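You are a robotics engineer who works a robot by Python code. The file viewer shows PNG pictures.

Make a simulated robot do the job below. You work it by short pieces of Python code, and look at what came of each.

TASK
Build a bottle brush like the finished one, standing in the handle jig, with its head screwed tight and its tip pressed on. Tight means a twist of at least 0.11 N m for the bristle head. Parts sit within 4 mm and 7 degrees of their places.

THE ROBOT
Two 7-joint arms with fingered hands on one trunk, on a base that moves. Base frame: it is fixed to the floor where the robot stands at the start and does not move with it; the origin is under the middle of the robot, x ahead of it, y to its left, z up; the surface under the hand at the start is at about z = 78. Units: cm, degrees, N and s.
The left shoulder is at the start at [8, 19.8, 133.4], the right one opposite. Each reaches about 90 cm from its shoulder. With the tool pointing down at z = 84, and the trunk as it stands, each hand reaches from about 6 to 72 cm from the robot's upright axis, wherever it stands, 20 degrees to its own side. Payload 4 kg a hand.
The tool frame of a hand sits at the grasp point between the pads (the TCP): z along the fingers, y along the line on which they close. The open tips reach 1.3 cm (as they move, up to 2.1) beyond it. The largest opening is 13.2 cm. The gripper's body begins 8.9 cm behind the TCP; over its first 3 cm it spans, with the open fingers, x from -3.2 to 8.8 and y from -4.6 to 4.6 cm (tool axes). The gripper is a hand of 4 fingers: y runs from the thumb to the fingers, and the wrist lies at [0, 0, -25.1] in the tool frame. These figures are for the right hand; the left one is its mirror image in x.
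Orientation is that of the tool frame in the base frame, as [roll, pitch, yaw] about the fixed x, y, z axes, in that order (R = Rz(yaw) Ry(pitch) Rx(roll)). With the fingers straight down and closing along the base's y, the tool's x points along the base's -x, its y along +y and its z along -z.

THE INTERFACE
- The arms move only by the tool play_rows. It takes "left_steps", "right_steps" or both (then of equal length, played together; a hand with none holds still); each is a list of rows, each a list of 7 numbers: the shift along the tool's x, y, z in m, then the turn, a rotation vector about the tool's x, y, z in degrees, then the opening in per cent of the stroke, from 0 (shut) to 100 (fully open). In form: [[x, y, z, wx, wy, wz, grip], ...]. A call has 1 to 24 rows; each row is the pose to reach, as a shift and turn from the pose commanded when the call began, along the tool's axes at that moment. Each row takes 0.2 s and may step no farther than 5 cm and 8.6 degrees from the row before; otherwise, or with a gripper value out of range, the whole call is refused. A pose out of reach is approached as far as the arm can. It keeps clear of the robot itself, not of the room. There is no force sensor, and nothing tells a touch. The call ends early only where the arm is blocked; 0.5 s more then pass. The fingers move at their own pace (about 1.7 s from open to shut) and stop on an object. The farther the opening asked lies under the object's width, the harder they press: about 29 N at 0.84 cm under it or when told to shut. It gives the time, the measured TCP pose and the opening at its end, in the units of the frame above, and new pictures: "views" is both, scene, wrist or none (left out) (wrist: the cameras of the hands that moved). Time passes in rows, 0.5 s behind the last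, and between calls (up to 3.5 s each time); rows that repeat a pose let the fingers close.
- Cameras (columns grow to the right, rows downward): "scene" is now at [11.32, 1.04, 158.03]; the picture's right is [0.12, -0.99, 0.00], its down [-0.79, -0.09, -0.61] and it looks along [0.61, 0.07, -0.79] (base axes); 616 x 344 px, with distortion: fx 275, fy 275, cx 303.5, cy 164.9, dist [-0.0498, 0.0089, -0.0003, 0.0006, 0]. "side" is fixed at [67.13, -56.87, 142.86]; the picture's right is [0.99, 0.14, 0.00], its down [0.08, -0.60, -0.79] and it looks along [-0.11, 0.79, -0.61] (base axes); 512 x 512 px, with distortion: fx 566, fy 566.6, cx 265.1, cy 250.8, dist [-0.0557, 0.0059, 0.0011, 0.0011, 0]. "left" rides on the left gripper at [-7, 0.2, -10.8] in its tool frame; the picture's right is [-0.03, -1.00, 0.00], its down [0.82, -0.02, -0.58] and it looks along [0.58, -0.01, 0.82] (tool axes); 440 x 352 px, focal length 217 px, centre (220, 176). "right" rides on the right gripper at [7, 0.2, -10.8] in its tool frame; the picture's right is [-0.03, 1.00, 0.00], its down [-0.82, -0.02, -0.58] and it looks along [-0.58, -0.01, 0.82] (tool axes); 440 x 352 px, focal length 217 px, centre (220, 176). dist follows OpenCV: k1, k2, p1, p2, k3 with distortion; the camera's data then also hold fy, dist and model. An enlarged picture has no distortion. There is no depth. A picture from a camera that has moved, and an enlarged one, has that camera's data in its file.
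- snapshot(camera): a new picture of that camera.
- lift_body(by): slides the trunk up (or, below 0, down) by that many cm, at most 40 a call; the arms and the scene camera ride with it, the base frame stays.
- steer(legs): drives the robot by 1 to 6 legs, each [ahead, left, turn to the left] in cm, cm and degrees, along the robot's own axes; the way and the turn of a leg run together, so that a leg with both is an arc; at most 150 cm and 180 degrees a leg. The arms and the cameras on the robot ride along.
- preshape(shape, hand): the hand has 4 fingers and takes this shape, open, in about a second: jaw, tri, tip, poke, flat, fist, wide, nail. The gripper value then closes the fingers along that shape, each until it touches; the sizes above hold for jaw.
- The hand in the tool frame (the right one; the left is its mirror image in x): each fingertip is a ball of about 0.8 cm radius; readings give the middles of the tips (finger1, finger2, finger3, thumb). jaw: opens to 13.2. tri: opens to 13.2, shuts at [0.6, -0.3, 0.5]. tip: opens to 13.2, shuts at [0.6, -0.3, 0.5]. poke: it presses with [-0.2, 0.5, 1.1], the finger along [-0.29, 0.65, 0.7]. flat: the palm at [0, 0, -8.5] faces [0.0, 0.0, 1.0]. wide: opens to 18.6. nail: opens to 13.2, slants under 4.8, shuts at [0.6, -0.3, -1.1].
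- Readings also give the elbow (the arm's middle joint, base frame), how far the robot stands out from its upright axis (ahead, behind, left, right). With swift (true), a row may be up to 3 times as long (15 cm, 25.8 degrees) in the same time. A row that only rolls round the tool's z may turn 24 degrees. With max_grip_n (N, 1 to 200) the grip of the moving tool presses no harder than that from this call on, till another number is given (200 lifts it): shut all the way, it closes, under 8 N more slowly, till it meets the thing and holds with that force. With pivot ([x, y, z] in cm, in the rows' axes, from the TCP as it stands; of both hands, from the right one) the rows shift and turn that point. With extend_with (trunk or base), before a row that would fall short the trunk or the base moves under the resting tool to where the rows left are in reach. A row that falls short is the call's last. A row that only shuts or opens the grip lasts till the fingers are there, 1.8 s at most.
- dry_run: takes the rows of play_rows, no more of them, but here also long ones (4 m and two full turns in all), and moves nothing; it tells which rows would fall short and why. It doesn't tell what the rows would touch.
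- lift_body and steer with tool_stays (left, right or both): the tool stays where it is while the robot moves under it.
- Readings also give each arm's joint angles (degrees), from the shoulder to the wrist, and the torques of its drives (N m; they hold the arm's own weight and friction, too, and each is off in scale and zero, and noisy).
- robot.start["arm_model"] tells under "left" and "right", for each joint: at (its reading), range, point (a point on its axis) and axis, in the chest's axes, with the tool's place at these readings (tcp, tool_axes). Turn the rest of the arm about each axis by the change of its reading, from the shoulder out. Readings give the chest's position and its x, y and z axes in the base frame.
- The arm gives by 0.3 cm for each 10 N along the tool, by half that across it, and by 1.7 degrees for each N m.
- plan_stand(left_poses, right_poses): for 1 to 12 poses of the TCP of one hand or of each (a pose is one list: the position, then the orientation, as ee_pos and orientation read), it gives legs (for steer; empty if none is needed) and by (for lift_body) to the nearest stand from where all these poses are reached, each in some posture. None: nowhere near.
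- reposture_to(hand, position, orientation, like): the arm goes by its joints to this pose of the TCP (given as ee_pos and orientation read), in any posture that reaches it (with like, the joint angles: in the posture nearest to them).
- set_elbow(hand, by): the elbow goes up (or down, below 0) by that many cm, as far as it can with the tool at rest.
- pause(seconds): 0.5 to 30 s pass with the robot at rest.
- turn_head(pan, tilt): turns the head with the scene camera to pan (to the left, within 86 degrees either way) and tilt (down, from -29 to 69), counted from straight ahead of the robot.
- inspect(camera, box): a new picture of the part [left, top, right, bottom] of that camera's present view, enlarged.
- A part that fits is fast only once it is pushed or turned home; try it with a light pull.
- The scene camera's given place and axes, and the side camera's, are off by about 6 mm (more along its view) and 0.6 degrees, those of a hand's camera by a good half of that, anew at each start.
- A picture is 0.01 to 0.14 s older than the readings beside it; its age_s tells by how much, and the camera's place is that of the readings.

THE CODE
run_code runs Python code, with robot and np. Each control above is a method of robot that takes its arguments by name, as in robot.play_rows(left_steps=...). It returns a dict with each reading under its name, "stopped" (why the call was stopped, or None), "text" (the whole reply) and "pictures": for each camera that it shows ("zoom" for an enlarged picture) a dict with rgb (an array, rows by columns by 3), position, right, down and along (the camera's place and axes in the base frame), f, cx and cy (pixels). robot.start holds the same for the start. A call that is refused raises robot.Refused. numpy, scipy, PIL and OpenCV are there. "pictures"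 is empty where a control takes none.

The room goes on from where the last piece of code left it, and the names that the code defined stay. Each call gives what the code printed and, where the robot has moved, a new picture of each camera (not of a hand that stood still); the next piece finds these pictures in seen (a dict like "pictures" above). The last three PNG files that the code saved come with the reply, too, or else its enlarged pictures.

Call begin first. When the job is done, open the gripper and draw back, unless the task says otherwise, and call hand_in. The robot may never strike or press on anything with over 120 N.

Request:
begin()

```text
The code runs in /workdir/runs/start0.
time: 0.0
left_ee_pos: [48.42, 38.59, 101.26]
left_orientation: [-179.9, 0.1, -180.0]
left_opening: 13.18
left_shape: jaw
left_fingertips: [[-1.84, 7.42, 0.49], [1.84, 7.37, 0.41], [1.82, -7.41, 0.45], [-1.77, -7.37, 0.42]]
left_joint angles: [25.1, -8.2, 91.7, 28.1, 58.0, -145.3, 122.9]
left_joint torques: [0.28, 11.99, 12.21, 6.94, -0.11, 0.28, -0.02]
left_elbow: [21.06, 26.06, 118.59]
right_ee_pos: [37.57, -9.88, 98.96]
right_orientation: [179.9, 0.0, -180.0]
right_opening: 13.19
right_shape: jaw
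right_fingertips: [[1.79, 7.38, 0.46], [-1.81, 7.47, 0.47], [-1.82, -7.36, 0.48], [1.83, -7.45, 0.48]]
right_joint angles: [-18.5, -47.0, 93.3, 71.7, 106.3, 163.3, 34.8]
right_joint torques: [0.55, 4.23, 12.39, 6.33, -0.04, -0.1, 0.01]
right_elbow: [10.06, -18.96, 113.19]
trunk travel left (down, up): [-74.4, 9.6]
robot x, y, heading: [0.04, 0.16, -0.0]
stands out: [57.9, 27.5, 47.0, 30.6]
chest position: [0.22, -0.01, 133.53]
chest axes: [[1.0, 0.0, -0.0016], [0.0, 1.0, -0.0006], [0.0016, 0.0006, 1.0]]
head pan, tilt: [6.6, 52.2]
at 0 s; pictures: scene, right, left, side
```

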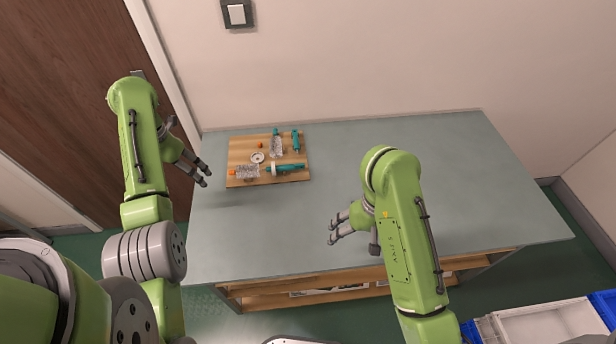

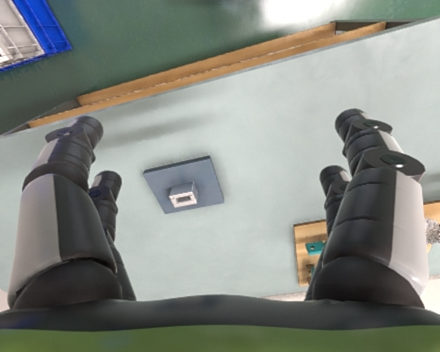

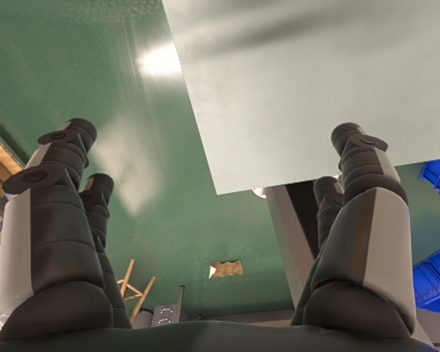

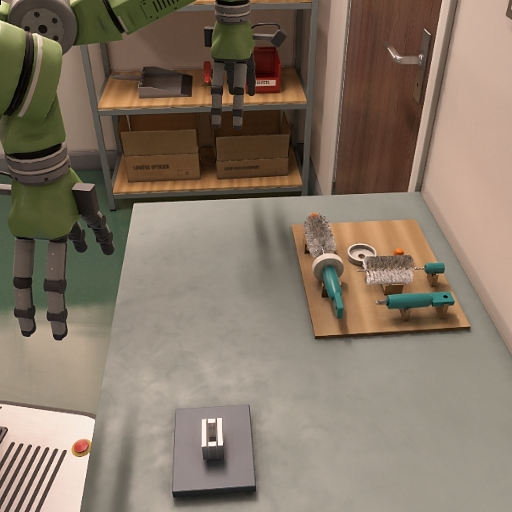

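```python
from PIL import Image
import cv2, json
print({k:(v if k!='pictures' else list(v.keys())) for k,v in robot.start.items() if k not in ('text',)})
def save(p,name):
    Image.fromarray(p['rgb']).save(name)
r=robot.inspect(camera='side',box=[285,190,475,350]); save(r['pictures']['zoom'],'a.png'); z1=r['pictures']['zoom']
print({k:v for k,v in z1.items() if k!='rgb'}, z1['rgb'].shape)
r=robot.inspect(camera='scene',box=[215,115,325,200]); save(r['pictures']['zoom'],'b.png'); z2=r['pictures']['zoom']
r=robot.inspect(camera='side',box=[160,390,270,500]); save(r['pictures']['zoom'],'c.png'); z3=r['pictures']['zoom']
```

```text
{'stopped': None, 'time': 0.0, 'left_ee_pos': [48.42, 38.59, 101.26], 'left_orientation': [-179.9, 0.1, -180.0], 'left_opening': 13.18, 'left_shape': 'jaw', 'left_fingertips': [[-1.84, 7.42, 0.49], [1.84, 7.37, 0.41], [1.82, -7.41, 0.45], [-1.77, -7.37, 0.42]], 'left_joint angles': [25.1, -8.2, 91.7, 28.1, 58.0, -145.3, 122.9], 'left_joint torques': [0.28, 11.99, 12.21, 6.94, -0.11, 0.28, -0.02], 'left_elbow': [21.06, 26.06, 118.59], 'right_ee_pos': [37.57, -9.88, 98.96], 'right_orientation': [179.9, 0.0, -180.0], 'right_opening': 13.19, 'right_shape': 'jaw', 'right_fingertips': [[1.79, 7.38, 0.46], [-1.81, 7.47, 0.47], [-1.82, -7.36, 0.48], [1.83, -7.45, 0.48]], 'right_joint angles': [-18.5, -47.0, 93.3, 71.7, 106.3, 163.3, 34.8], 'right_joint torques': [0.55, 4.23, 12.39, 6.33, -0.04, -0.1, 0.01], 'right_elbow': [10.06, -18.96, 113.19], 'trunk travel left (down, up)': [-74.4, 9.6], 'robot x, y, heading': [0.04, 0.16, -0.0], 'stands out': [57.9, 27.5, 47.0, 30.6], 'chest position': [0.22, -0.01, 133.53], 'chest axes': [[1.0, 0.0, -0.0016], [0.0, 1.0, -0.0006], [0.0016, 0.0006, 1.0]], 'head pan, tilt': [6.6, 52.2], 'pictures': ['scene', 'right',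 'left', 'side'], 'arm_model': {'left': {'at': [25.08, -8.16, 91.7, 28.05, 58.02, -145.35, 122.94], 'range': [[-107.0, 107.0], [-66.0, 124.0], [-26.0, 95.0], [2.0, 147.0], [-164.0, 164.0], [-164.0, 164.0], [-172.0, 172.0]], 'point': [[7.77, 19.66, 10.04], [7.79, 19.67, 0.04], [5.65, 18.67, -16.59], [21.13, 25.91, -14.87], [30.55, 30.33, -14.61], [48.01, 38.5, -6.94], [48.03, 38.51, -13.94]], 'axis': [[-0.0016, -0.0006, 1.0], [0.4239, -0.9057, 0.0001], [0.4239, -0.9057, 0.0001], [0.4239, -0.9057, 0.0001], [-0.8415, -0.394, -0.3696], [-0.4724, -0.7275, 0.4977], [-0.0028, -0.0017, 1.0]], 'slides': [False, False, False, False, False, False, False], 'tcp': [48.08, 38.54, -32.07], 'tool_axes': [[-1.0, 0.0003, -0.0028], [0.0003, 1.0, 0.0017], [0.0028, 0.0017, -1.0]]}, 'right': {'at': [-18.46, -47.04, 93.33, 71.69, 106.32, 163.33, 34.79], 'range': [[-107.0, 107.0], [-66.0, 124.0], [-26.0, 95.0], [2.0, 147.0], [-164.0, 164.0], [-164.0, 164.0], [-172.0, 172.0]], 'point': [[7.77, -19.84, 10.02], [7.79, -19.84, 0.01], [-3.85, -23.72, -11.45], [10.04, -19.08, -20.43], [19.82, -15.82, -19.01], [37.18, -10.02, -9.25], [37.2, -10.02, -16.25]], 'axis': [[0.0016, 0.0006, -1.0], [0.3167, -0.9485, -0.0001], [0.3167, -0.9485, -0.0001], [0.3167, -0.9485, -0.0001], [0.837, 0.2794, 0.4706], [0.7125, 0.4945, -0.4978], [0.0026, 0.0009, -1.0]], 'slides': [False, False, False, False, False, False, False], 'tcp': [37.25, -10.0, -34.38], 'tool_axes': [[-1.0, 0.0001, -0.0026], [0.0001, 1.0, 0.0009], [0.0026, 0.0009, -1.0]]}}}
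{'position': array([ 67.13, -56.87, 142.86]), 'right': array([0.9902, 0.1396, 0.    ]), 'down': array([ 0.0849, -0.6023, -0.7937]), 'along': array([-0.1108,  0.786 , -0.6083]), 'f': 1512.2, 'cx': -53.3, 'cy': 204.5, 'age_s': 0.061} (512, 512, 3)
at 0 s; pictures: a.png, b.png, c.png
```

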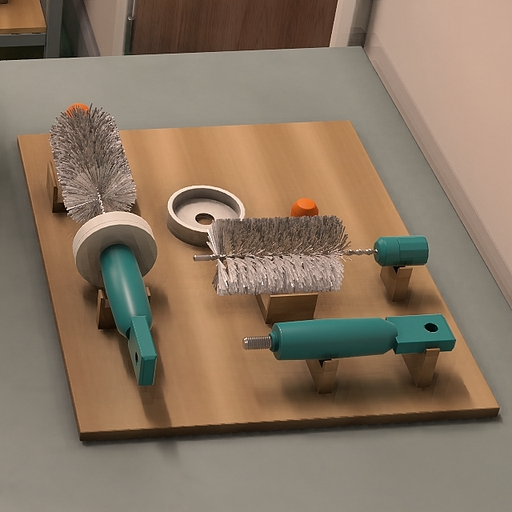

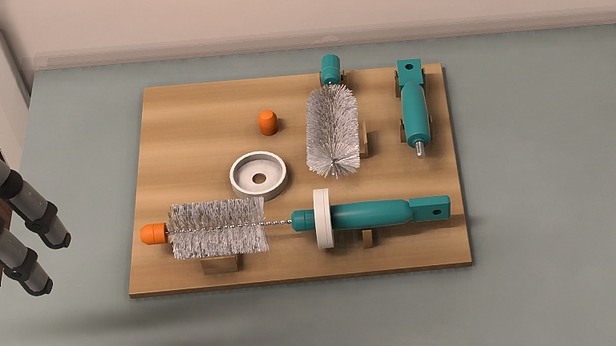

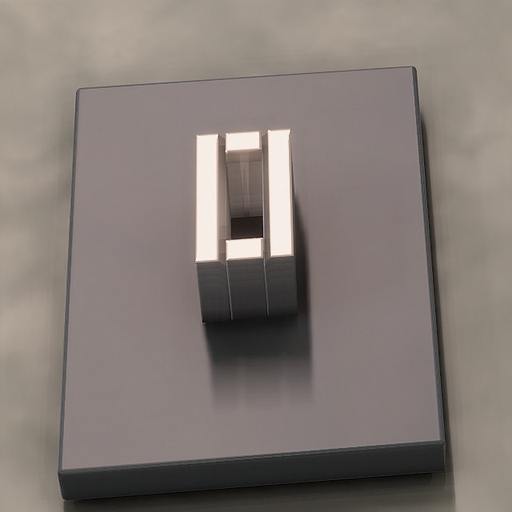

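```python
r=robot.inspect(camera='side',box=[295,205,380,290]); save(r['pictures']['zoom'],'a.png'); za=r['pictures']['zoom']
r=robot.inspect(camera='side',box=[370,240,460,330]); save(r['pictures']['zoom'],'b.png'); zb=r['pictures']['zoom']
r=robot.inspect(camera='scene',box=[222,140,310,190]); save(r['pictures']['zoom'],'c.png'); zc=r['pictures']['zoom']
print(robot.start['text'] if 'text' in robot.start else '')
```

```text
time: 0.0
left_ee_pos: [48.42, 38.59, 101.26]
left_orientation: [-179.9, 0.1, -180.0]
left_opening: 13.18
left_shape: jaw
left_fingertips: [[-1.84, 7.42, 0.49], [1.84, 7.37, 0.41], [1.82, -7.41, 0.45], [-1.77, -7.37, 0.42]]
left_joint angles: [25.1, -8.2, 91.7, 28.1, 58.0, -145.3, 122.9]
left_joint torques: [0.28, 11.99, 12.21, 6.94, -0.11, 0.28, -0.02]
left_elbow: [21.06, 26.06, 118.59]
right_ee_pos: [37.57, -9.88, 98.96]
right_orientation: [179.9, 0.0, -180.0]
right_opening: 13.19
right_shape: jaw
right_fingertips: [[1.79, 7.38, 0.46], [-1.81, 7.47, 0.47], [-1.82, -7.36, 0.48], [1.83, -7.45, 0.48]]
right_joint angles: [-18.5, -47.0, 93.3, 71.7, 106.3, 163.3, 34.8]
right_joint torques: [0.55, 4.23, 12.39, 6.33, -0.04, -0.1, 0.01]
right_elbow: [10.06, -18.96, 113.19]
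trunk travel left (down, up): [-74.4, 9.6]
robot x, y, heading: [0.04, 0.16, -0.0]
stands out: [57.9, 27.5, 47.0, 30.6]
chest position: [0.22, -0.01, 133.53]
chest axes: [[1.0, 0.0, -0.0016], [0.0, 1.0, -0.0006], [0.0016, 0.0006, 1.0]]
head pan, tilt: [6.6, 52.2]
at 0 s; pictures: a.png, b.png, c.png
```

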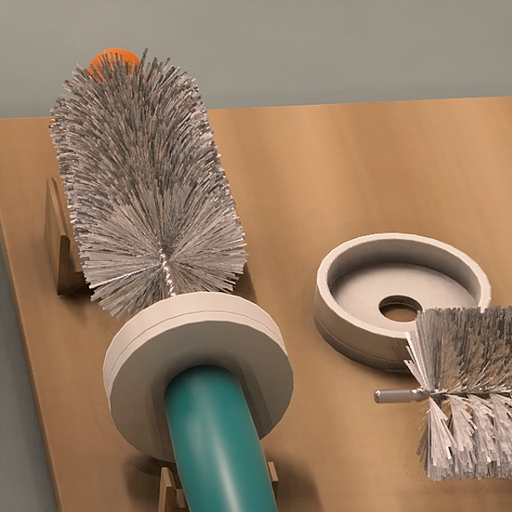

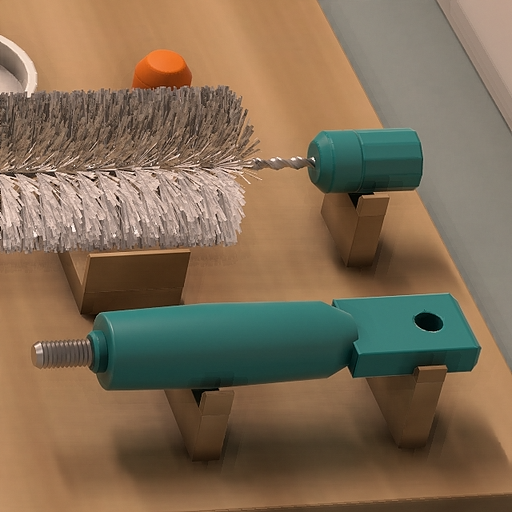

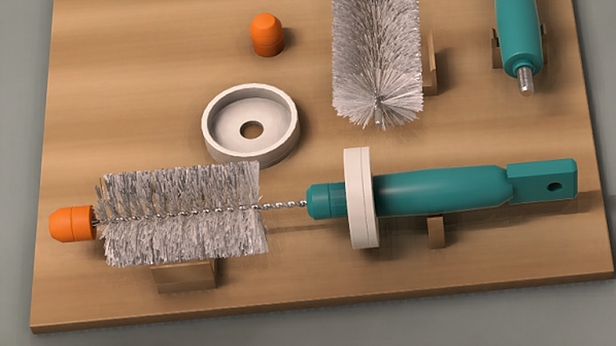

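```python
from scipy.spatial.transform import Rotation as Rot
np.set_printoptions(precision=2,suppress=True,linewidth=150)
def ray(p,u,v):
    f=p['f']; fy=p.get('fy',f)
    if p.get('dist') is not None:
        K=np.array([[f,0,p['cx']],[0,fy,p['cy']],[0,0,1.]])
        x,y=cv2.undistortPoints(np.array([[[u,v]]],float),K,np.array(p['dist'],float))[0,0]
    else:
        x,y=(u-p['cx'])/f,(v-p['cy'])/fy
    d=np.array(p['right'])*x+np.array(p['down'])*y+np.array(p['along'])
    return np.array(p['position'],float),d/np.linalg.norm(d)
def tri(*obs):
    A=np.zeros((3,3));b=np.zeros(3);rs=[]
    for p,u,v in obs:
        o,d=ray(p,u,v);M=np.eye(3)-np.outer(d,d);A+=M;b+=M@o;rs.append((o,M))
    X=np.linalg.solve(A,b)
    return X,np.array([np.linalg.norm(M@(X-o)) for o,M in rs])
def onz(p,u,v,z):
    o,d=ray(p,u,v);return o+d*(z-o[2])/d[2]
def proj(p,X):
    X=np.array(X,float)-np.array(p['position']);x=X@np.array(p['right']);y=X@np.array(p['down']);z=X@np.array(p['along'])
    x/=z;y/=z
    if p.get('dist') is not None:
        k1,k2,p1,p2,k3=p['dist'];r2=x*x+y*y;k=1+k1*r2+k2*r2**2+k3*r2**3
        x,y=x*k+2*p1*x*y+p2*(r2+2*x*x),y*k+p1*(r2+2*y*y)+2*p2*x*y
    return np.array([p['cx']+p['f']*x,p['cy']+p.get('fy',p['f'])*y])
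S=robot.start['pictures']
print({k:v for k,v in S['side'].items() if k!='rgb'})
for n,o in dict(guardhole=[(za,400,310),(zc,251,129)],tiptop=[(zb,162,61),(zc,265,20)],studend=[(zb,37,354),(zc,527,90)],wireend=[(za,377,397),(zc,378,120)],
  hhole=[(zb,429,322),(z2,408,67)],boardc1=[(z1,80,433),(z2,471,261)],boardc2=[(z1,498,408),(z2,441,64)],boardc3=[(z1,18,136),(z2,129,293)],boardc4=[(z1,349,121),(z2,144,88)],
  sock_in=[(zb,312,162),(z2,331,84)],
  jigtop=[(z3,244,195),(S['right'],183,199)],jigc1=[(z3,76,89),(S['right'],211,159)],jigc2=[(z3,415,67),(S['right'],224,203)],jigc3=[(z3,444,441),(S['right'],165,213)]).items():
    print(n,*tri(*o))
```

```text
{'position': array([ 67.13, -56.87, 142.86]), 'right': array([0.99, 0.14, 0.  ]), 'down': array([ 0.08, -0.6 , -0.79]), 'along': array([-0.11,  0.79, -0.61]), 'f': 566.0, 'cx': 265.1, 'cy': 250.8, 'fy': 566.6, 'dist': array([-0.06,  0.01,  0.  ,  0.  ,  0.  ]), 'model': 'radial', 'age_s': 0.061}
guardhole [72.92 25.36 79.45] [0.38 0.38]
tiptop [79.33 25.78 81.12] [0.44 0.44]
studend [75.18 10.7  81.9 ] [0.29 0.29]
wireend [72.15 18.09 82.01] [0.26 0.26]
hhole [86.11 13.41 81.94] [0.42 0.42]
boardc1 [66.12  5.16 78.89] [0.1 0.1]
boardc2 [90.33 10.74 78.44] [0.43 0.43]
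boardc3 [59.4  33.5  79.46] [0.34 0.34]
boardc4 [83.43 39.29 78.92] [0.59 0.59]
sock_in [83.41 20.45 81.69] [0.52 0.52]
jigtop [ 54.61 -16.34  82.16] [0.15 0.15]
jigc1 [ 48.44 -11.53  79.47] [0. 0.]
jigc2 [58.18 -9.48 79.43] [0.15 0.15]
jigc3 [ 60.77 -21.01  79.2 ] [0.21 0.21]
at 0 s; pictures: none, as the robot has not moved
```

```python
sc=S['scene']
for uv in [(181,285),(574,238),(202,133),(482,109)]:
    print(uv,onz(sc,*uv,78))
print(onz(S['side'],134,204,78),onz(S['side'],80,511,78),onz(S['side'],420,193,78))
print('base front',onz(sc,295,336,30),onz(sc,295,336,20),onz(S['side'],97,420,30),onz(S['side'],97,420,20))
print('base',*tri((S['side'],81,447),(sc,295,344)))
for h,poses in [('right',[[81,12,82,180,0,193]]),('left',[[81,12,82,180,0,193]]),('left',[[79,25,81,180,0,193]]),('right',[[79,25,81,180,0,193]])]:
    r=robot.plan_stand(**{h+'_poses':poses}); print(h,poses,r['text'])
```

```text
(181, 285) [26.66 37.21 78.  ]
(574, 238) [ 53.51 -80.25  78.  ]
(202, 133) [84.17 51.09 78.  ]
(482, 109) [113.26 -67.47  78.  ]
[25.49 39.21 78.  ] [ 40.56 -26.51  78.  ] [85.91 52.21 78.  ]
base front [22.65  5.77 30.  ] [23.54  6.14 20.  ] [16.2  18.04 30.  ] [11.69 24.68 20.  ]
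base [19.32  5.13 38.91] [0.04 0.04]
right [[81, 12, 82, 180, 0, 193]] legs: [[7.5, 7.5, 0.0], [0.0, 0.0, 60.0]]
by: -20.0
left [[81, 12, 82, 180, 0, 193]] legs: [[7.5, 7.5, 0.0], [0.0, 0.0, -60.0]]
by: -20.0
left [[79, 25, 81, 180, 0, 193]] legs: [[7.5, 7.5, 0.0], [0.0, 0.0, -60.0]]
by: -20.0
right [[79, 25, 81, 180, 0, 193]] legs: [[45.0, 75.0, 0.0]]
by: 0.0
at 0 s; pictures: scene, side
```

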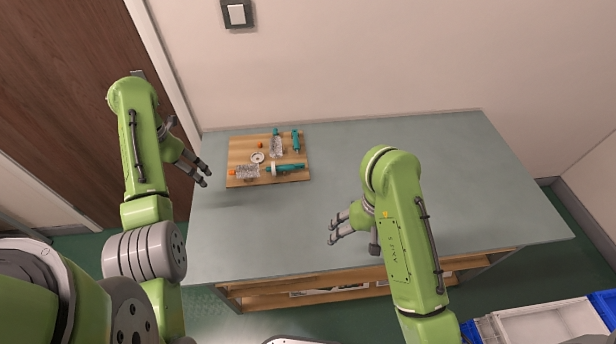

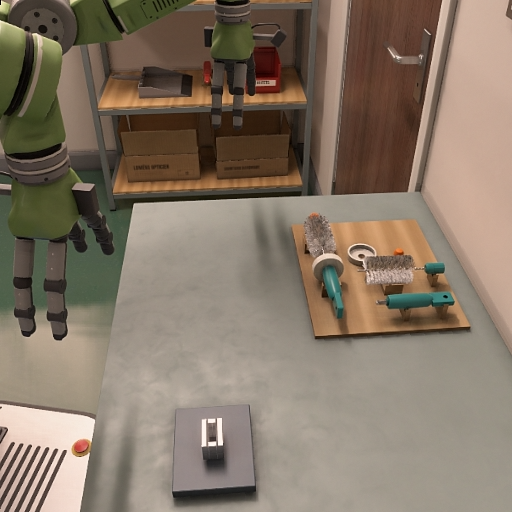

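```python
r=robot.turn_head(pan=0,tilt=69); print(r['text'])
```

```text
time: 1.2
left_ee_pos: [48.44, 38.54, 101.27]
left_orientation: [-179.9, 0.0, -180.0]
left_opening: 13.18
left_shape: jaw
left_fingertips: [[-1.84, 7.42, 0.49], [1.84, 7.37, 0.41], [1.82, -7.41, 0.45], [-1.77, -7.37, 0.42]]
left_joint angles: [25.0, -8.1, 91.7, 27.9, 58.1, -145.4, 123.0]
left_joint torques: [0.09, 11.91, 12.32, 6.99, -0.09, 0.26, 0.0]
left_elbow: [21.31, 26.18, 118.7]
right_ee_pos: [37.61, -9.87, 98.99]
right_orientation: [-180.0, -0.1, -180.0]
right_opening: 13.19
right_shape: jaw
right_fingertips: [[1.79, 7.38, 0.46], [-1.81, 7.47, 0.47], [-1.82, -7.36, 0.48], [1.83, -7.45, 0.48]]
right_joint angles: [-18.5, -47.0, 93.5, 71.4, 106.2, 163.4, 34.7]
right_joint torques: [0.08, 4.89, 12.8, 5.8, -0.1, -0.09, 0.02]
right_elbow: [10.36, -18.86, 113.32]
trunk travel left (down, up): [-74.4, 9.6]
robot x, y, heading: [0.04, 0.16, -0.0]
stands out: [57.9, 27.5, 47.0, 30.6]
chest position: [0.23, -0.01, 133.53]
chest axes: [[1.0, 0.0, -0.0016], [0.0, 1.0, -0.0006], [0.0016, 0.0006, 1.0]]
head pan, tilt: [0.0, 68.8]
at 1 s; pictures: scene, side
```

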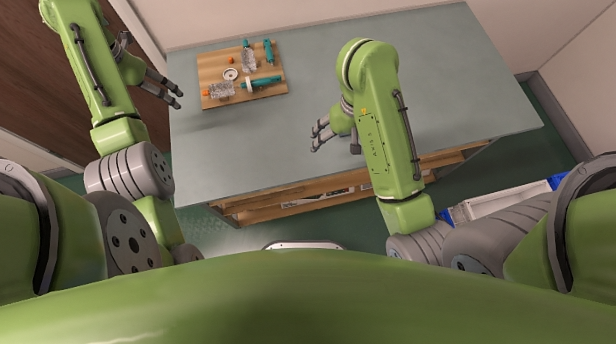

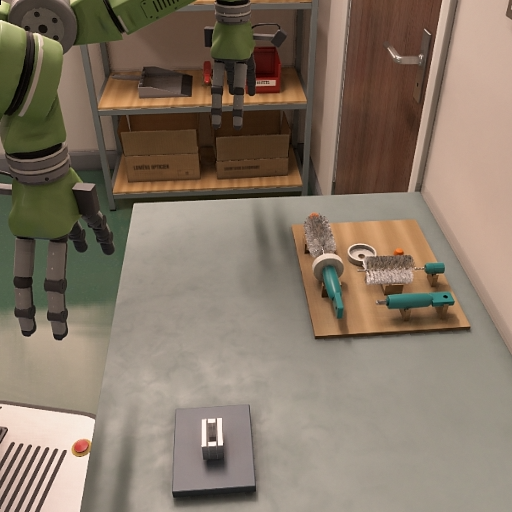

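```python
r=robot.inspect(camera='scene',box=[170,140,420,280]); save(r['pictures']['zoom'],'a.png'); zt=r['pictures']['zoom']
r=robot.inspect(camera='right',box=[0,0,440,176]); save(r['pictures']['zoom'],'b.png')
print({k:v for k,v in zt.items() if k!='rgb'})
```

```text
{'position': array([  9.2 ,   0.09, 155.98]), 'right': array([-0., -1.,  0.]), 'down': array([-0.93,  0.  , -0.36]), 'along': array([ 0.36, -0.  , -0.93]), 'f': 665.0, 'cx': 329.6, 'cy': 61.5, 'age_s': 0.028}
at 1 s; pictures: a.png, b.png
```

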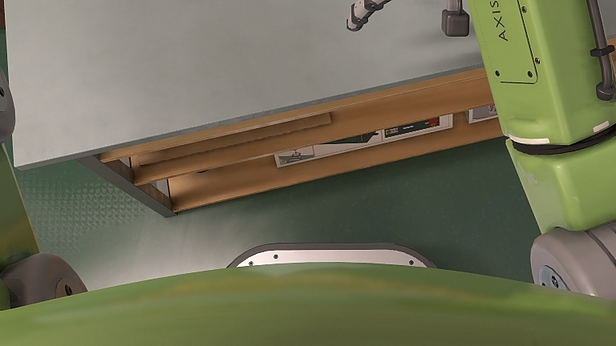

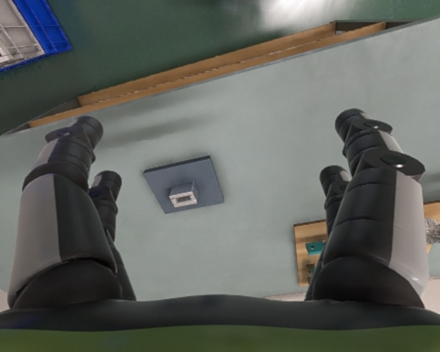

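```python
TH=np.radians(12.9)
RT=Rot.from_euler('z',TH).as_matrix()   # table frame -> base
def T(x,y,z): return RT@np.array([x,y,z],float)
def iT(p): return RT.T@np.array(p,float)
print('leg foot',iT(onz(zt,168,218,0)), 'shelf', iT(onz(zt,176,211,5)),iT(onz(zt,176,211,15)))
print('base front',onz(zt,330,243,10),onz(zt,330,243,25),onz(zt,330,243,38))
print('leg top', iT(onz(zt,75,160,75)))
for uv in [(133,185),(100,162)]:
    print([iT(onz(zt,*uv,z)) for z in (30,45,60,70)])
AM=robot.start['arm_model']
def fk(h,q):
    m=AM[h];R=np.eye(3);t=np.zeros(3);pts=[]
    for i in range(7):
        a=np.array(m['axis'][i]);a=a/np.linalg.norm(a);p=np.array(m['point'][i])
        pts.append(R@p+t)
        Ri=Rot.from_rotvec(a*np.radians(q[i]-m['at'][i])).as_matrix()
        t=t+R@(p-Ri@p);R=R@Ri
    return R@np.array(m['tcp'])+t,R@np.array(m['tool_axes']).T,np.array(pts)
from scipy.optimize import least_squares
def ik(h,p,R,q0,margin=4,w=0.002):
    lo=np.array(AM[h]['range'])[:,0]+margin;hi=np.array(AM[h]['range'])[:,1]-margin
    q0=np.clip(q0,lo+.01,hi-.01)
    def f(q):
        a,b,_=fk(h,q);return np.r_[a-p,Rot.from_matrix(b@R.T).as_rotvec()*30,(q-q0)*w]
    s=least_squares(f,q0,bounds=(lo,hi),max_nfev=60)
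    return s.x,np.linalg.norm(s.fun[:6])
def ikall(h,p,R,n=20,seed=0):
    rg=np.array(AM[h]['range']);rs=np.random.RandomState(seed);out=[]
    for i in range(n):
        q,e=ik(h,p,R,rs.uniform(rg[:,0],rg[:,1])*0.8)
        if e<0.15 and not any(np.abs(q-o).max()<25 for o in out): out.append(q)
    return out
print(fk('right',r['right_joint angles'] if 'right_joint angles' in r else AM['right']['at'])[:2])
print(fk('right',[0,0,0,0,0,0,0]))
```

```text
leg foot [38.2  29.44  0.  ] shelf [38.4  26.47  5.  ] [36.45 24.59 15.  ]
base front [24.04 -0.09 10.  ] [22.51 -0.07 25.  ] [21.19 -0.06 38.  ]
leg top [33.72 24.55 75.  ]
[array([40.17, 29.01, 30.  ]), array([36.46, 25.32, 45.  ]), array([32.75, 21.63, 60.  ]), array([30.27, 19.17, 70.  ])]
[array([45.99, 34.64, 30.  ]), array([41.59, 30.28, 45.  ]), array([37.18, 25.92, 60.  ]), array([34.24, 23.02, 70.  ])]
(array([ 37.25, -10.  , -34.38]), array([[-1.,  0.,  0.],
       [ 0.,  1.,  0.],
       [-0.,  0., -1.]]))
(array([  7.92, -19.78, -89.21]), array([[ 0.,  1.,  0.],
       [ 1., -0.,  0.],
       [ 0.,  0., -1.]]), array([[  7.77, -19.84,  10.02],
       [  7.79, -19.84,   0.01],
       [  7.81, -19.83, -16.78],
       [ 11.44, -19.81, -33.57],
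       [  7.85, -19.81, -43.34],
       [  7.88, -19.8 , -64.08],
       [  7.89, -19.79, -71.08]]))
at 1 s; pictures: none, as the robot has not moved
```

```python
ST={'r':None}
def upd(r):
    if r.get('right_ee_pos') is not None: ST['r']=r
    return r
upd(robot.pause(seconds=0.5))
def pose(h,r=None):
    r=r or ST['r']
    return np.array(r[h+'_ee_pos'],float),Rot.from_euler('xyz',r[h+'_orientation'],degrees=True).as_matrix()
GR={'left':100,'right':100}
CMD={h:pose(h) for h in GR}
def rows_to(h,p,R,grip=None,step=3.0,ang=6.0,base=None,n=None):
    p0,R0=base or CMD[h]
    dp=R0.T@(np.array(p,float)-p0); rv=Rot.from_matrix(R0.T@R).as_rotvec(degrees=True)
    n=n or max(1,int(np.ceil(max(np.linalg.norm(dp)/step,np.linalg.norm(rv)/ang)-1e-6)))
    g=GR[h] if grip is None else grip
    return [list(dp*(i+1)/n/100)+list(rv*(i+1)/n)+[g] for i in range(n)]
def status(h,r=None):
    r=r or ST['r'];p,R=pose(h,r);pc,Rc=CMD[h]
    print(h,'T',iT(p),'err',iT(p-pc),'rot',iT(Rot.from_matrix(R@Rc.T).as_rotvec(degrees=True)),'open',r[h+'_opening'],'q',r[h+'_joint angles'],'tau',r[h+'_joint torques'],'chest',r['chest position'][2],'STOP:'+str(r['stopped']) if r['stopped'] else '')
def move(h,p=None,R=None,grip=None,step=3.0,ang=6.0,quiet=False,hold=0,**kw):
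    p=CMD[h][0] if p is None else np.array(p,float); R=CMD[h][1] if R is None else R
    if grip is not None: GR[h]=grip
    while True:
        rows=rows_to(h,p,R,None,step,ang)
        part=rows[:24-hold]; last=len(part)==len(rows)
        if last: part=part+[part[-1]]*hold
        r=upd(robot.play_rows(**{h+'_steps':[[float(x) for x in w] for w in part]},**kw))
        p0,R0=CMD[h]; w=np.array(part[-1])
        CMD[h]=(p0+R0@w[:3]*100,R0@Rot.from_rotvec(w[3:6],degrees=True).as_matrix())
        if r['stopped']:
            print('STOPPED',r['stopped']); status(h,r); CMD[h]=pose(h,r); return r
        if last: break
    if not quiet: status(h,r)
    return r
def dry(h,p,R):
    rows=rows_to(h,p,R,None,100,60)
    return robot.dry_run(**{h+'_steps':[[float(x) for x in w] for w in rows]})['text']
def sync(h=None):
    for k in ([h] if h else GR): CMD[k]=pose(k)
def Rax(z,x):   # tool axes given in table frame
    z=np.array(z,float);z/=np.linalg.norm(z);x=np.array(x,float);x-=z*(x@z);x/=np.linalg.norm(x)
    return RT@np.array([x,np.cross(z,x),z]).T
def Rz(a): return Rot.from_euler('z',a,degrees=True).as_matrix()
RD=Rax([0,0,-1],[-1,0,0])
def eul(R): return [float(a) for a in Rot.from_matrix(R).as_euler('xyz',degrees=True)]
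PIC={}
def zoom(cam,X=None,half=None,box=None,name=None,key=None):
    if box is None:
        full=robot.snapshot(camera=cam)['pictures'][cam]
        u,v=proj(full,X);H,W=full['rgb'].shape[:2]
        hw=half*W/max(W,H);hh=half*H/max(W,H)
        u=min(max(u,hw),W-hw);v=min(max(v,hh),H-hh)
        box=[int(round(a)) for a in (u-hw,v-hh,u+hw,v+hh)]
    z=robot.inspect(camera=cam,box=box)['pictures']['zoom']; z['cam']=cam; z['box']=box
    if cam in GR: z['tool']=pose(cam)
    if name: save(z,name)
    if key: PIC[key]=z
    return z
r=robot.inspect(camera='side',box=[0,380,130,510]); save(r['pictures']['zoom'],'a.png')
print(dry('right',T(46,-28,92),RD))
r=move('right',T(46,-28,92),RD)
```

```text
every row is in reach
right fingertips at the last pose, as now bent (base frame): [[47.6, -10.3, 91.5], [51.1, -9.5, 91.5], [54.4, -23.9, 91.5], [50.9, -24.7, 91.5]]
right T [ 45.79 -28.05  91.96] err [-0.21 -0.05 -0.04] rot [-0.  -0.1 -0.2] open 13.19 q [-3.6, -11.1, 66.3, 53.9, 126.4, 139.6, 27.3] tau [0.12, 9.7, 13.66, 6.68, -0.07, -0.01, -0.01] chest 133.61
at 4 s; pictures: scene, right, side, a.png
```

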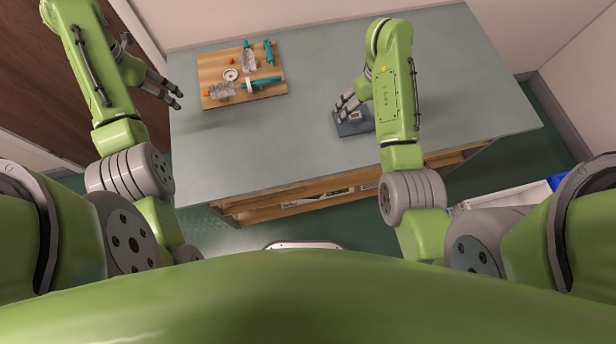

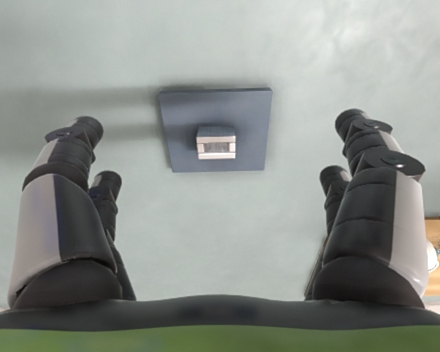

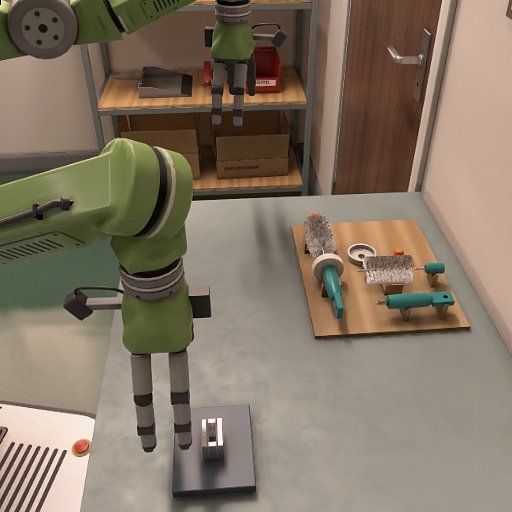

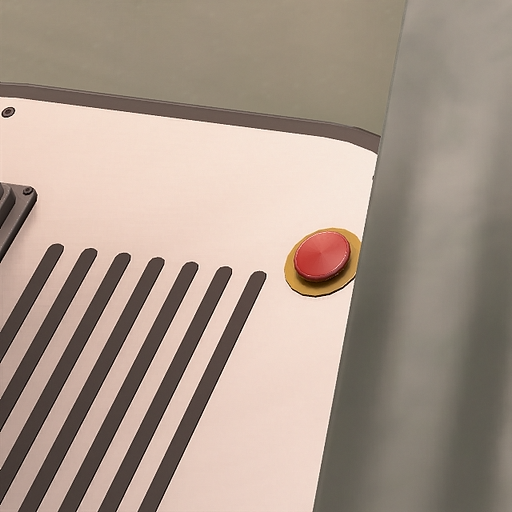

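```python
J=T(49.6,-28.1,81)
zoom('right',J,75,name='a.png',key='j1')
move('right',T(49.6,-28.1,90)+Rz(70)@T(1.5,0,0),Rz(70)@RD)
zoom('right',J,85,name='b.png',key='j2')
move('right',T(49.6,-28.1,90)+Rz(-80)@T(1.5,0,0),Rz(-80)@RD)
zoom('right',J,85,name='c.png',key='j3')
for k in ('j1','j2','j3'):
    p=PIC[k];tp,tR=p['tool'];print(k,p['f'],tR.T@(p['position']-tp),tR.T@p['along'],tR.T@p['right'])
```

```text
right T [ 50.02 -26.52  89.98] err [-0.09  0.17 -0.02] rot [0.03 0.09 0.2 ] open 13.19 q [-5.9, -1.8, 65.0, 37.8, 135.5, 126.1, -31.6] tau [0.16, 11.25, 14.28, 6.25, -0.13, -0.02, 0.0] chest 134.18 
right T [ 49.68 -29.73  89.96] err [-0.18 -0.15 -0.04] rot [-0.26 -0.25  0.1 ] open 13.19 q [-2.4, 5.9, 41.9, 60.5, 127.4, 137.9, 106.9] tau [-0.24, 12.51, 13.15, 6.0, -0.06, 0.09, -0.06] chest 134.43 
j1 637.0 [  6.94   0.37 -10.55] [-0.58 -0.01  0.82] [-0.03  1.   -0.  ]
j2 562.1 [  7.09   0.17 -10.83] [-0.58 -0.02  0.82] [-0.03  1.   -0.  ]
j3 562.1 [  7.1    0.32 -10.81] [-0.58 -0.01  0.82] [-0.03  1.   -0.  ]
at 14 s; pictures: scene, right, side, a.png, b.png, c.png
```

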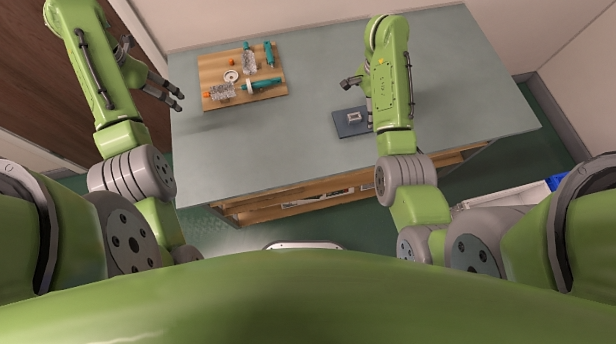

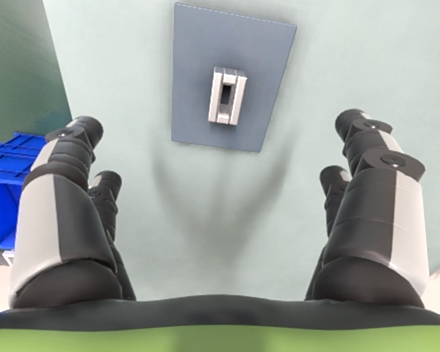

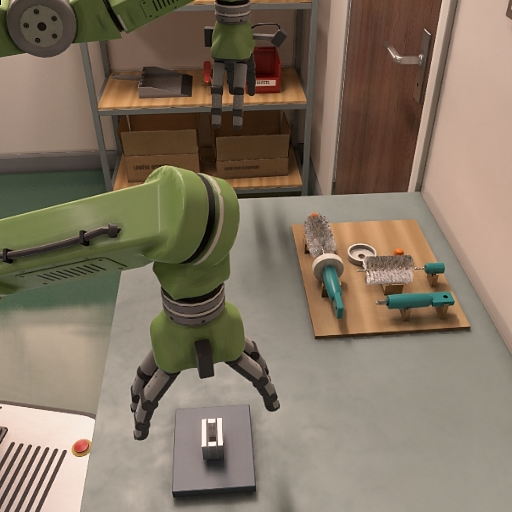

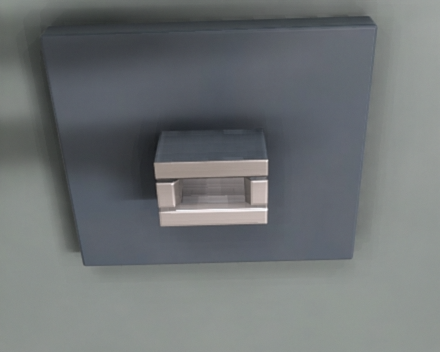

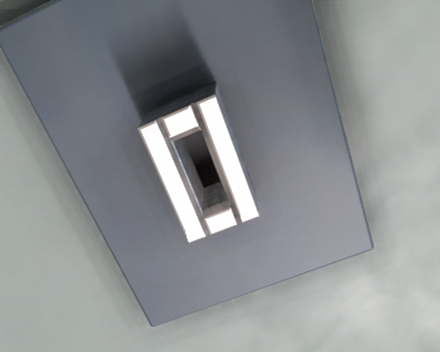

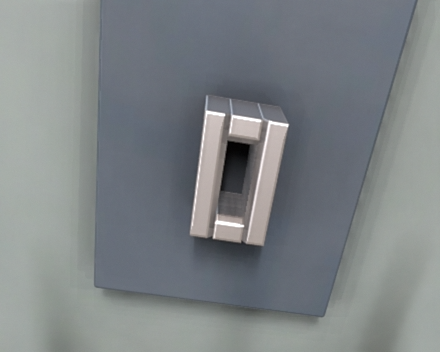

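```python
for i in range(4):
    r=upd(robot.pause(seconds=1.0)); status('right')
    p=robot.snapshot(camera='right')['pictures']['right'];tp,tR=pose('right');print(tR.T@(p['position']-tp),(tR.T@p['along']).round(4).tolist(),p['position'])
print(PIC['j3']['position'])
print(robot.snapshot(camera='right').keys())
```

```text
right T [ 49.71 -29.69  89.97] err [-0.15 -0.11 -0.03] rot [-0.26 -0.25  0.2 ] open 13.19 q [-2.4, 5.9, 41.9, 60.4, 127.4, 137.9, 106.9] tau [0.23, 12.23, 13.28, 6.07, -0.04, 0.01, -0.02] chest 134.43 
[  7.1    0.33 -10.81] [-0.5771, -0.0151, 0.8166] [ 52.54 -11.14 100.74]
right T [ 49.71 -29.69  89.98] err [-0.15 -0.11 -0.02] rot [-0.26 -0.25  0.2 ] open 13.19 q [-2.4, 5.9, 41.9, 60.4, 127.4, 137.9, 106.9] tau [0.19, 12.48, 12.66, 6.44, -0.09, -0.01, -0.01] chest 134.43 
[  7.1    0.33 -10.81] [-0.5771, -0.015, 0.8166] [ 52.54 -11.14 100.75]
right T [ 49.7  -29.68  89.98] err [-0.16 -0.11 -0.02] rot [-0.26 -0.25  0.2 ] open 13.19 q [-2.4, 5.9, 41.9, 60.4, 127.4, 137.9, 106.9] tau [0.19, 12.67, 12.97, 6.13, -0.05, -0.04, -0.06] chest 134.43 
[  7.1    0.34 -10.81] [-0.5771, -0.015, 0.8166] [ 52.54 -11.14 100.75]
right T [ 49.7  -29.68  89.97] err [-0.16 -0.11 -0.03] rot [-0.26 -0.25  0.2 ] open 13.19 q [-2.4, 5.9, 41.9, 60.4, 127.4, 137.9, 106.9] tau [-0.19, 12.23, 12.94, 6.24, 0.01, 0.0, 0.05] chest 134.43 
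[  7.1    0.34 -10.81] [-0.577, -0.0151, 0.8166] [ 52.54 -11.14 100.74]
[ 52.52 -11.19 100.73]
dict_keys(['stopped', 'text', 'taken', 'pictures'])
at 18 s; pictures: scene, side
```

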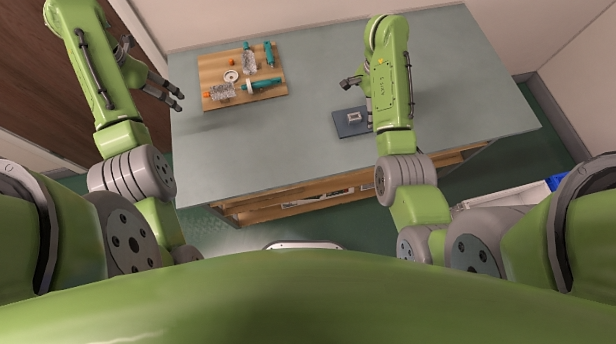

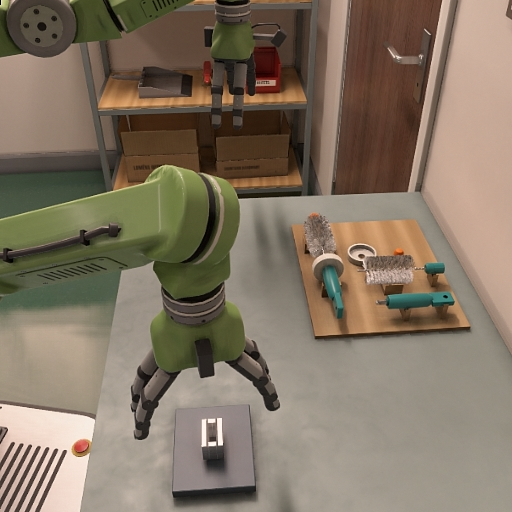

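```python
CAL={c:np.zeros(6) for c in ('left','right','side','scene')}
def corr(p,c=None,e=None):
    c=CAL[p['cam']] if c is None else c
    if e is not None: c=c+e
    A=np.array([p['right'],p['down'],p['along']],float).T
    U,_,Vt=np.linalg.svd(A);A=U@Vt
    q=dict(p);q['position']=np.array(p['position'])+A@c[:3]
    B=A@Rot.from_rotvec(c[3:],degrees=True).as_matrix()
    q['right'],q['down'],q['along']=B.T
    return q
for k,v,c in [('z1',z1,'side'),('z3',z3,'side'),('za',za,'side'),('zb',zb,'side'),('z2',z2,'scene'),('zc',zc,'scene')]:
    v['cam']=c;PIC[k]=v
OBS=[]
def add(k,**pts):
    for n,uv in pts.items():
        OBS[:]=[o for o in OBS if not(o[0]==k and o[1]==n)]
        OBS.append((k,n,uv[0],uv[1]))
PT={};PE={}
def ba(show=True,sig=1.2,pn=0.07,rn=0.12):
    names=sorted({o[1] for o in OBS if sum(x[1]==o[1] for x in OBS)>1});obs=[o for o in OBS if o[1] in names]
    pics=sorted({o[0] for o in obs if PIC[o[0]]['cam']!='side'});cams=list(CAL)
    X0=np.array([tri(*[(corr(PIC[o[0]]),o[2],o[3]) for o in obs if o[1]==n])[0] for n in names])
    x0=np.r_[np.concatenate([CAL[c] for c in cams]),np.zeros(6*len(pics)),X0.ravel()]
    pr={'left':[.25]*3+[.3]*3,'right':[.25]*3+[.3]*3,'side':[.45,.45,.8]+[.5]*3,'scene':[.45,.45,.8]+[.5]*3}
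    def un(x): return dict(zip(cams,x[:24].reshape(4,6))),dict(zip(pics,x[24:24+6*len(pics)].reshape(-1,6))),dict(zip(names,x[24+6*len(pics):].reshape(-1,3)))
    def f(x):
        C,E,X=un(x);P={k:corr(PIC[k],C[PIC[k]['cam']],E.get(k)) for k in {o[0] for o in obs}}
        res=[(proj(P[k],X[n])-[u,v])/sig for k,n,u,v in obs]
        res+=[C[c]/pr[c] for c in cams]+[E[k]/([pn]*3+[rn]*3) for k in pics]
        return np.concatenate(res)
    s=least_squares(f,x0,loss='soft_l1',f_scale=2.5);C,E,X=un(s.x);CAL.update(C);PT.update(X);PE.update(E)
    rr=s.fun[:2*len(obs)].reshape(-1,2)*sig
    if show:
        print('rms px',np.sqrt((rr**2).mean()),'bad',[(o[0],o[1],r.round(1).tolist()) for o,r in zip(obs,rr) if np.abs(r).max()>3])
        for c in cams: print(c,C[c])
        for k in pics: print(' ',k,E[k])
        for n in names: print(n,iT(X[n]))
add('j1',bmm=(155,163),bmp=(268,160),bpp=(267,223),bpm=(160,226),pmm=(40,36),pmp=(377,26),ppp=(353,259),ppm=(83,265))
add('j2',bpm=(138,127),bmm=(215,95),bmp=(259,216),bpp=(189,242),ppp=(153,326),pmp=(373,248))
add('j3',bmp=(206,111),bpp=(288,124),bpm=(264,246),bmm=(190,235),pmm=(95,287),ppm=(324,316))
add('z3',bmp=(197,135),bpp=(290,129),bpm=(294,254),bmm=(196,262),pmp=(76,89),ppp=(415,67),ppm=(445,441),pmm=(59,471))
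ba()
```

```text
rms px 0.3512820684311388 bad []
left [0. 0. 0. 0. 0. 0.]
right [ 0.01  0.21  0.09 -0.1  -0.01 -0.1 ]
side [ 0.1   0.27 -0.3  -0.1   0.34 -0.03]
scene [ 0.  0.  0.  0. -0. -0.]
  j1 [ 0.    0.    0.   -0.    0.03 -0.05]
  j2 [ 0.    0.01  0.01 -0.   -0.    0.01]
  j3 [-0.01  0.01 -0.   -0.01 -0.03  0.03]
bmm [ 48.87 -30.34  81.83]
bmp [ 48.88 -26.31  81.82]
bpm [ 51.49 -30.36  81.86]
bpp [ 51.49 -26.31  81.78]
pmm [ 45.14 -34.35  79.04]
pmp [ 45.14 -22.34  79.01]
ppm [ 55.21 -34.35  78.93]
ppp [ 55.24 -22.24  78.8 ]
at 18 s; pictures: none, as the robot has not moved
```

```python
def chk(h,stand,poses,q0=None,allp=False):
    x,y,hd,cz=stand;Rb=RT@Rz(hd);pb=T(x,y,cz)+Rb@np.array([0.22,0,0])
    for nm,p,R in poses:
        pp=Rb.T@(T(*p)-pb);RR=Rb.T@R
        if allp:
            print(nm);
            for q in ikall(h,pp,RR): print('    ',q.round(0),'elbow',iT(Rb@fk(h,q)[2][3]+pb))
        else:
            q,e=ik(h,pp,RR,np.array(q0 if q0 is not None else ST['r'][h+'_joint angles']));print(nm,q.round(0),round(e,2),'elbow',iT(Rb@fk(h,q)[2][3]+pb))
RH=Rax([1,0,0],[0,0,1])
for st in [(7,10,20,118),(7,10,20,112)]:
    print(st);chk('right',st,[('handle',(80,-6.4,82),RD),('handle up',(80,-6.4,95),RD),('head',(84,1.5,82),RD),('tip',(83.1,7.4,80.5),RD),('guard',(76.7,8.5,80),RD)],q0=[-3.6,-11.1,66.3,53.9,126.4,139.6,27.3])
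for st in [(0,0,-13,133),(-5,-5,0,120),(-10,-5,0,115),(0,10,0,120)]:
    print(st);chk('right',st,[('ins',(50.2,-28.3,87),RH)],allp=True)
```

```text
(7, 10, 20, 118)
handle [ 21.  41.  32.  30. 134. 129.  43.] 0.0 elbow [ 49.45  -6.13 103.85]
handle up [ 20.  49.  43.  21. 118. 150.  28.] 0.0 elbow [ 50.59  -6.14 111.23]
head [ 13.  67.   4.  22. 143. 113.  59.] 0.01 elbow [ 53.55  -2.09 109.28]
tip [  8.  69.  -1.  21. 145. 109.  67.] 0.02 elbow [ 53.27   0.98 109.44]
guard [  5.  35.  34.  34. 133. 129.  58.] 0.0 elbow [ 47.14   0.83 101.74]
(7, 10, 20, 112)
handle [ 20.  43.  38.  28. 126. 140.  36.] 0.0 elbow [ 49.96  -6.13 100.68]
handle up [ 20.  57.  46.  13. 113. 156.  23.] 0.0 elbow [ 50.95  -6.14 110.12]
head [ 13.  66.  12.  23. 136. 125.  53.] 0.01 elbow [ 53.55  -2.09 105.04]
tip [  8.  66.  10.  23. 138. 122.  60.] 0.01 elbow [ 53.07   0.94 104.55]
guard [  5.  37.  40.  32. 125. 141.  50.] 0.0 elbow [47.7   0.97 98.34]
(0, 0, -13, 133)
ins
     [  5. -38.  52.  47. -45.  38. 111.] elbow [  1.03 -20.34 104.39]
     [  5.  -4. -22.  98. -55.  29. 128.] elbow [ -1.54 -19.48  99.56]
     [  5. -25.  21.  74. 144. -31. -41.] elbow [ -0.99 -19.66 100.78]
     [  5. -12.  -5.  90. 139. -29. -37.] elbow [ -1.56 -19.47  99.5 ]
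     [  5. -41.  83.   6. -40.  53.  95.] elbow [  5.98 -21.98 110.23]
(-5, -5, 0, 120)
ins
     [  9. -26.  10. 111.  63. -12.  34.] elbow [ -5.26 -23.5   87.77]
     [  9. -13. -15. 124.  57. -13.  40.] elbow [ -5.27 -23.5   87.1 ]
     [   9.  -36.   29.   99. -107.   11. -168.] elbow [ -5.19 -23.52  89.34]
     [   9.  -18.   -5.  119. -129.   13. -147.] elbow [ -5.27 -23.5   87.16]
     [  9. -48.  51.  84. 111. -11. -15.] elbow [ -4.84 -23.57  92.17]
     [  9. -62.  78.  62. -41.  17. 121.] elbow [ -3.63 -23.77  96.95]
(-10, -5, 0, 115)
ins
     [  7. -34.  41.  93.  38. -15.  60.] elbow [ -5.32 -24.38  84.88]
     [  7.  -3. -16. 126.  28. -22.  74.] elbow [ -4.84 -24.44  81.18]
     [   7.  -49.   70.   71. -106.    9. -168.] elbow [ -5.29 -24.39  89.6 ]
     [   7.  -40.   54.   84. -138.   12. -138.] elbow [ -5.4  -24.37  86.69]
     [   7.  -19.   14.  110. -160.   20. -119.] elbow [ -5.   -24.42  82.07]
     [  7. -53.  78.  64. 102.  -9.  -7.] elbow [ -5.1  -24.41  91.26]
     [  7. -46.  64.  76.  65. -10.  30.] elbow [ -5.36 -24.38  88.53]
(0, 10, 0, 120)
ins
     [ 47. -23.  15. 104.  99. -56.  23.] elbow [ 4.27 -5.7  87.45]
     [ 47.  -7. -17. 121.  98. -56.  25.] elbow [ 4.27 -5.7  86.53]
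     [ 47. -47.  59.  73. 109. -55.   9.] elbow [ 4.65 -6.12 92.87]
     [ 47. -61.  91.  43. -91.  58. 143.] elbow [ 5.94 -7.54 99.12]
at 18 s; pictures: none, as the robot has not moved
```

```python
move('right',T(42,-28,112),Rz(-13)@RD)
move('left',CMD['left'][0]+[-6,0,13])
tg=T(7,10,0)
r=upd(robot.steer(legs=[[float(tg[0]-0.04),float(tg[1]-0.16),0],[0,0,32.9]]));print(r['text']);sync()
```

```text
right T [ 44.49 -28.43 104.69] err [ 2.49 -0.43 -7.31] rot [ -0.08  -0.18 -22.  ] open 13.19 q [-2.4, -15.0, 92.0, 41.4, 105.9, 163.9, 40.4] tau [-0.19, 9.54, 13.87, 5.85, -0.01, -0.06, 0.04] chest 135.1 
left T [ 53.46  27.43 106.33] err [ 3.49 -0.67 -7.94] rot [0. 0. 0.] open 13.18 q [26.5, -12.0, 96.6, 33.1, 72.7, -162.3, 136.2] tau [-0.06, 11.56, 11.65, 6.22, -0.17, 0.32, -0.02] chest 134.97 
time: 24.5
left_ee_pos: [21.93, 68.65, 106.39]
left_orientation: [180.0, 0.1, -147.0]
left_opening: 13.18
left_shape: jaw
left_fingertips: [[-1.84, 7.42, 0.49], [1.84, 7.37, 0.41], [1.82, -7.41, 0.45], [-1.77, -7.37, 0.42]]
left_joint angles: [26.6, -12.4, 96.4, 34.0, 73.1, -162.6, 136.5]
left_joint torques: [0.05, 10.33, 12.19, 6.62, -0.12, 0.22, -0.01]
left_elbow: [7.19, 43.69, 120.53]
right_ee_pos: [56.05, 23.24, 104.68]
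right_orientation: [179.9, 0.2, -169.2]
right_opening: 13.19
right_shape: jaw
right_fingertips: [[1.79, 7.38, 0.46], [-1.81, 7.47, 0.47], [-1.82, -7.36, 0.48], [1.83, -7.45, 0.48]]
right_joint angles: [-2.4, -14.9, 92.2, 41.1, 105.8, 163.9, 40.4]
right_joint torques: [0.36, 9.16, 14.15, 6.56, 0.01, 0.05, -0.06]
right_elbow: [32.56, 6.49, 118.76]
trunk travel left (down, up): [-76.0, 8.0]
robot x, y, heading: [4.6, 11.29, 32.9]
stands out: [55.5, 27.5, 46.9, 27.5]
chest position: [4.88, 11.43, 134.99]
chest axes: [[0.8377, 0.5461, -0.0024], [-0.5461, 0.8377, -0.0001], [0.002, 0.0014, 1.0]]
head pan, tilt: [0.0, 68.8]
at 24 s; pictures: scene, right, left, side
```

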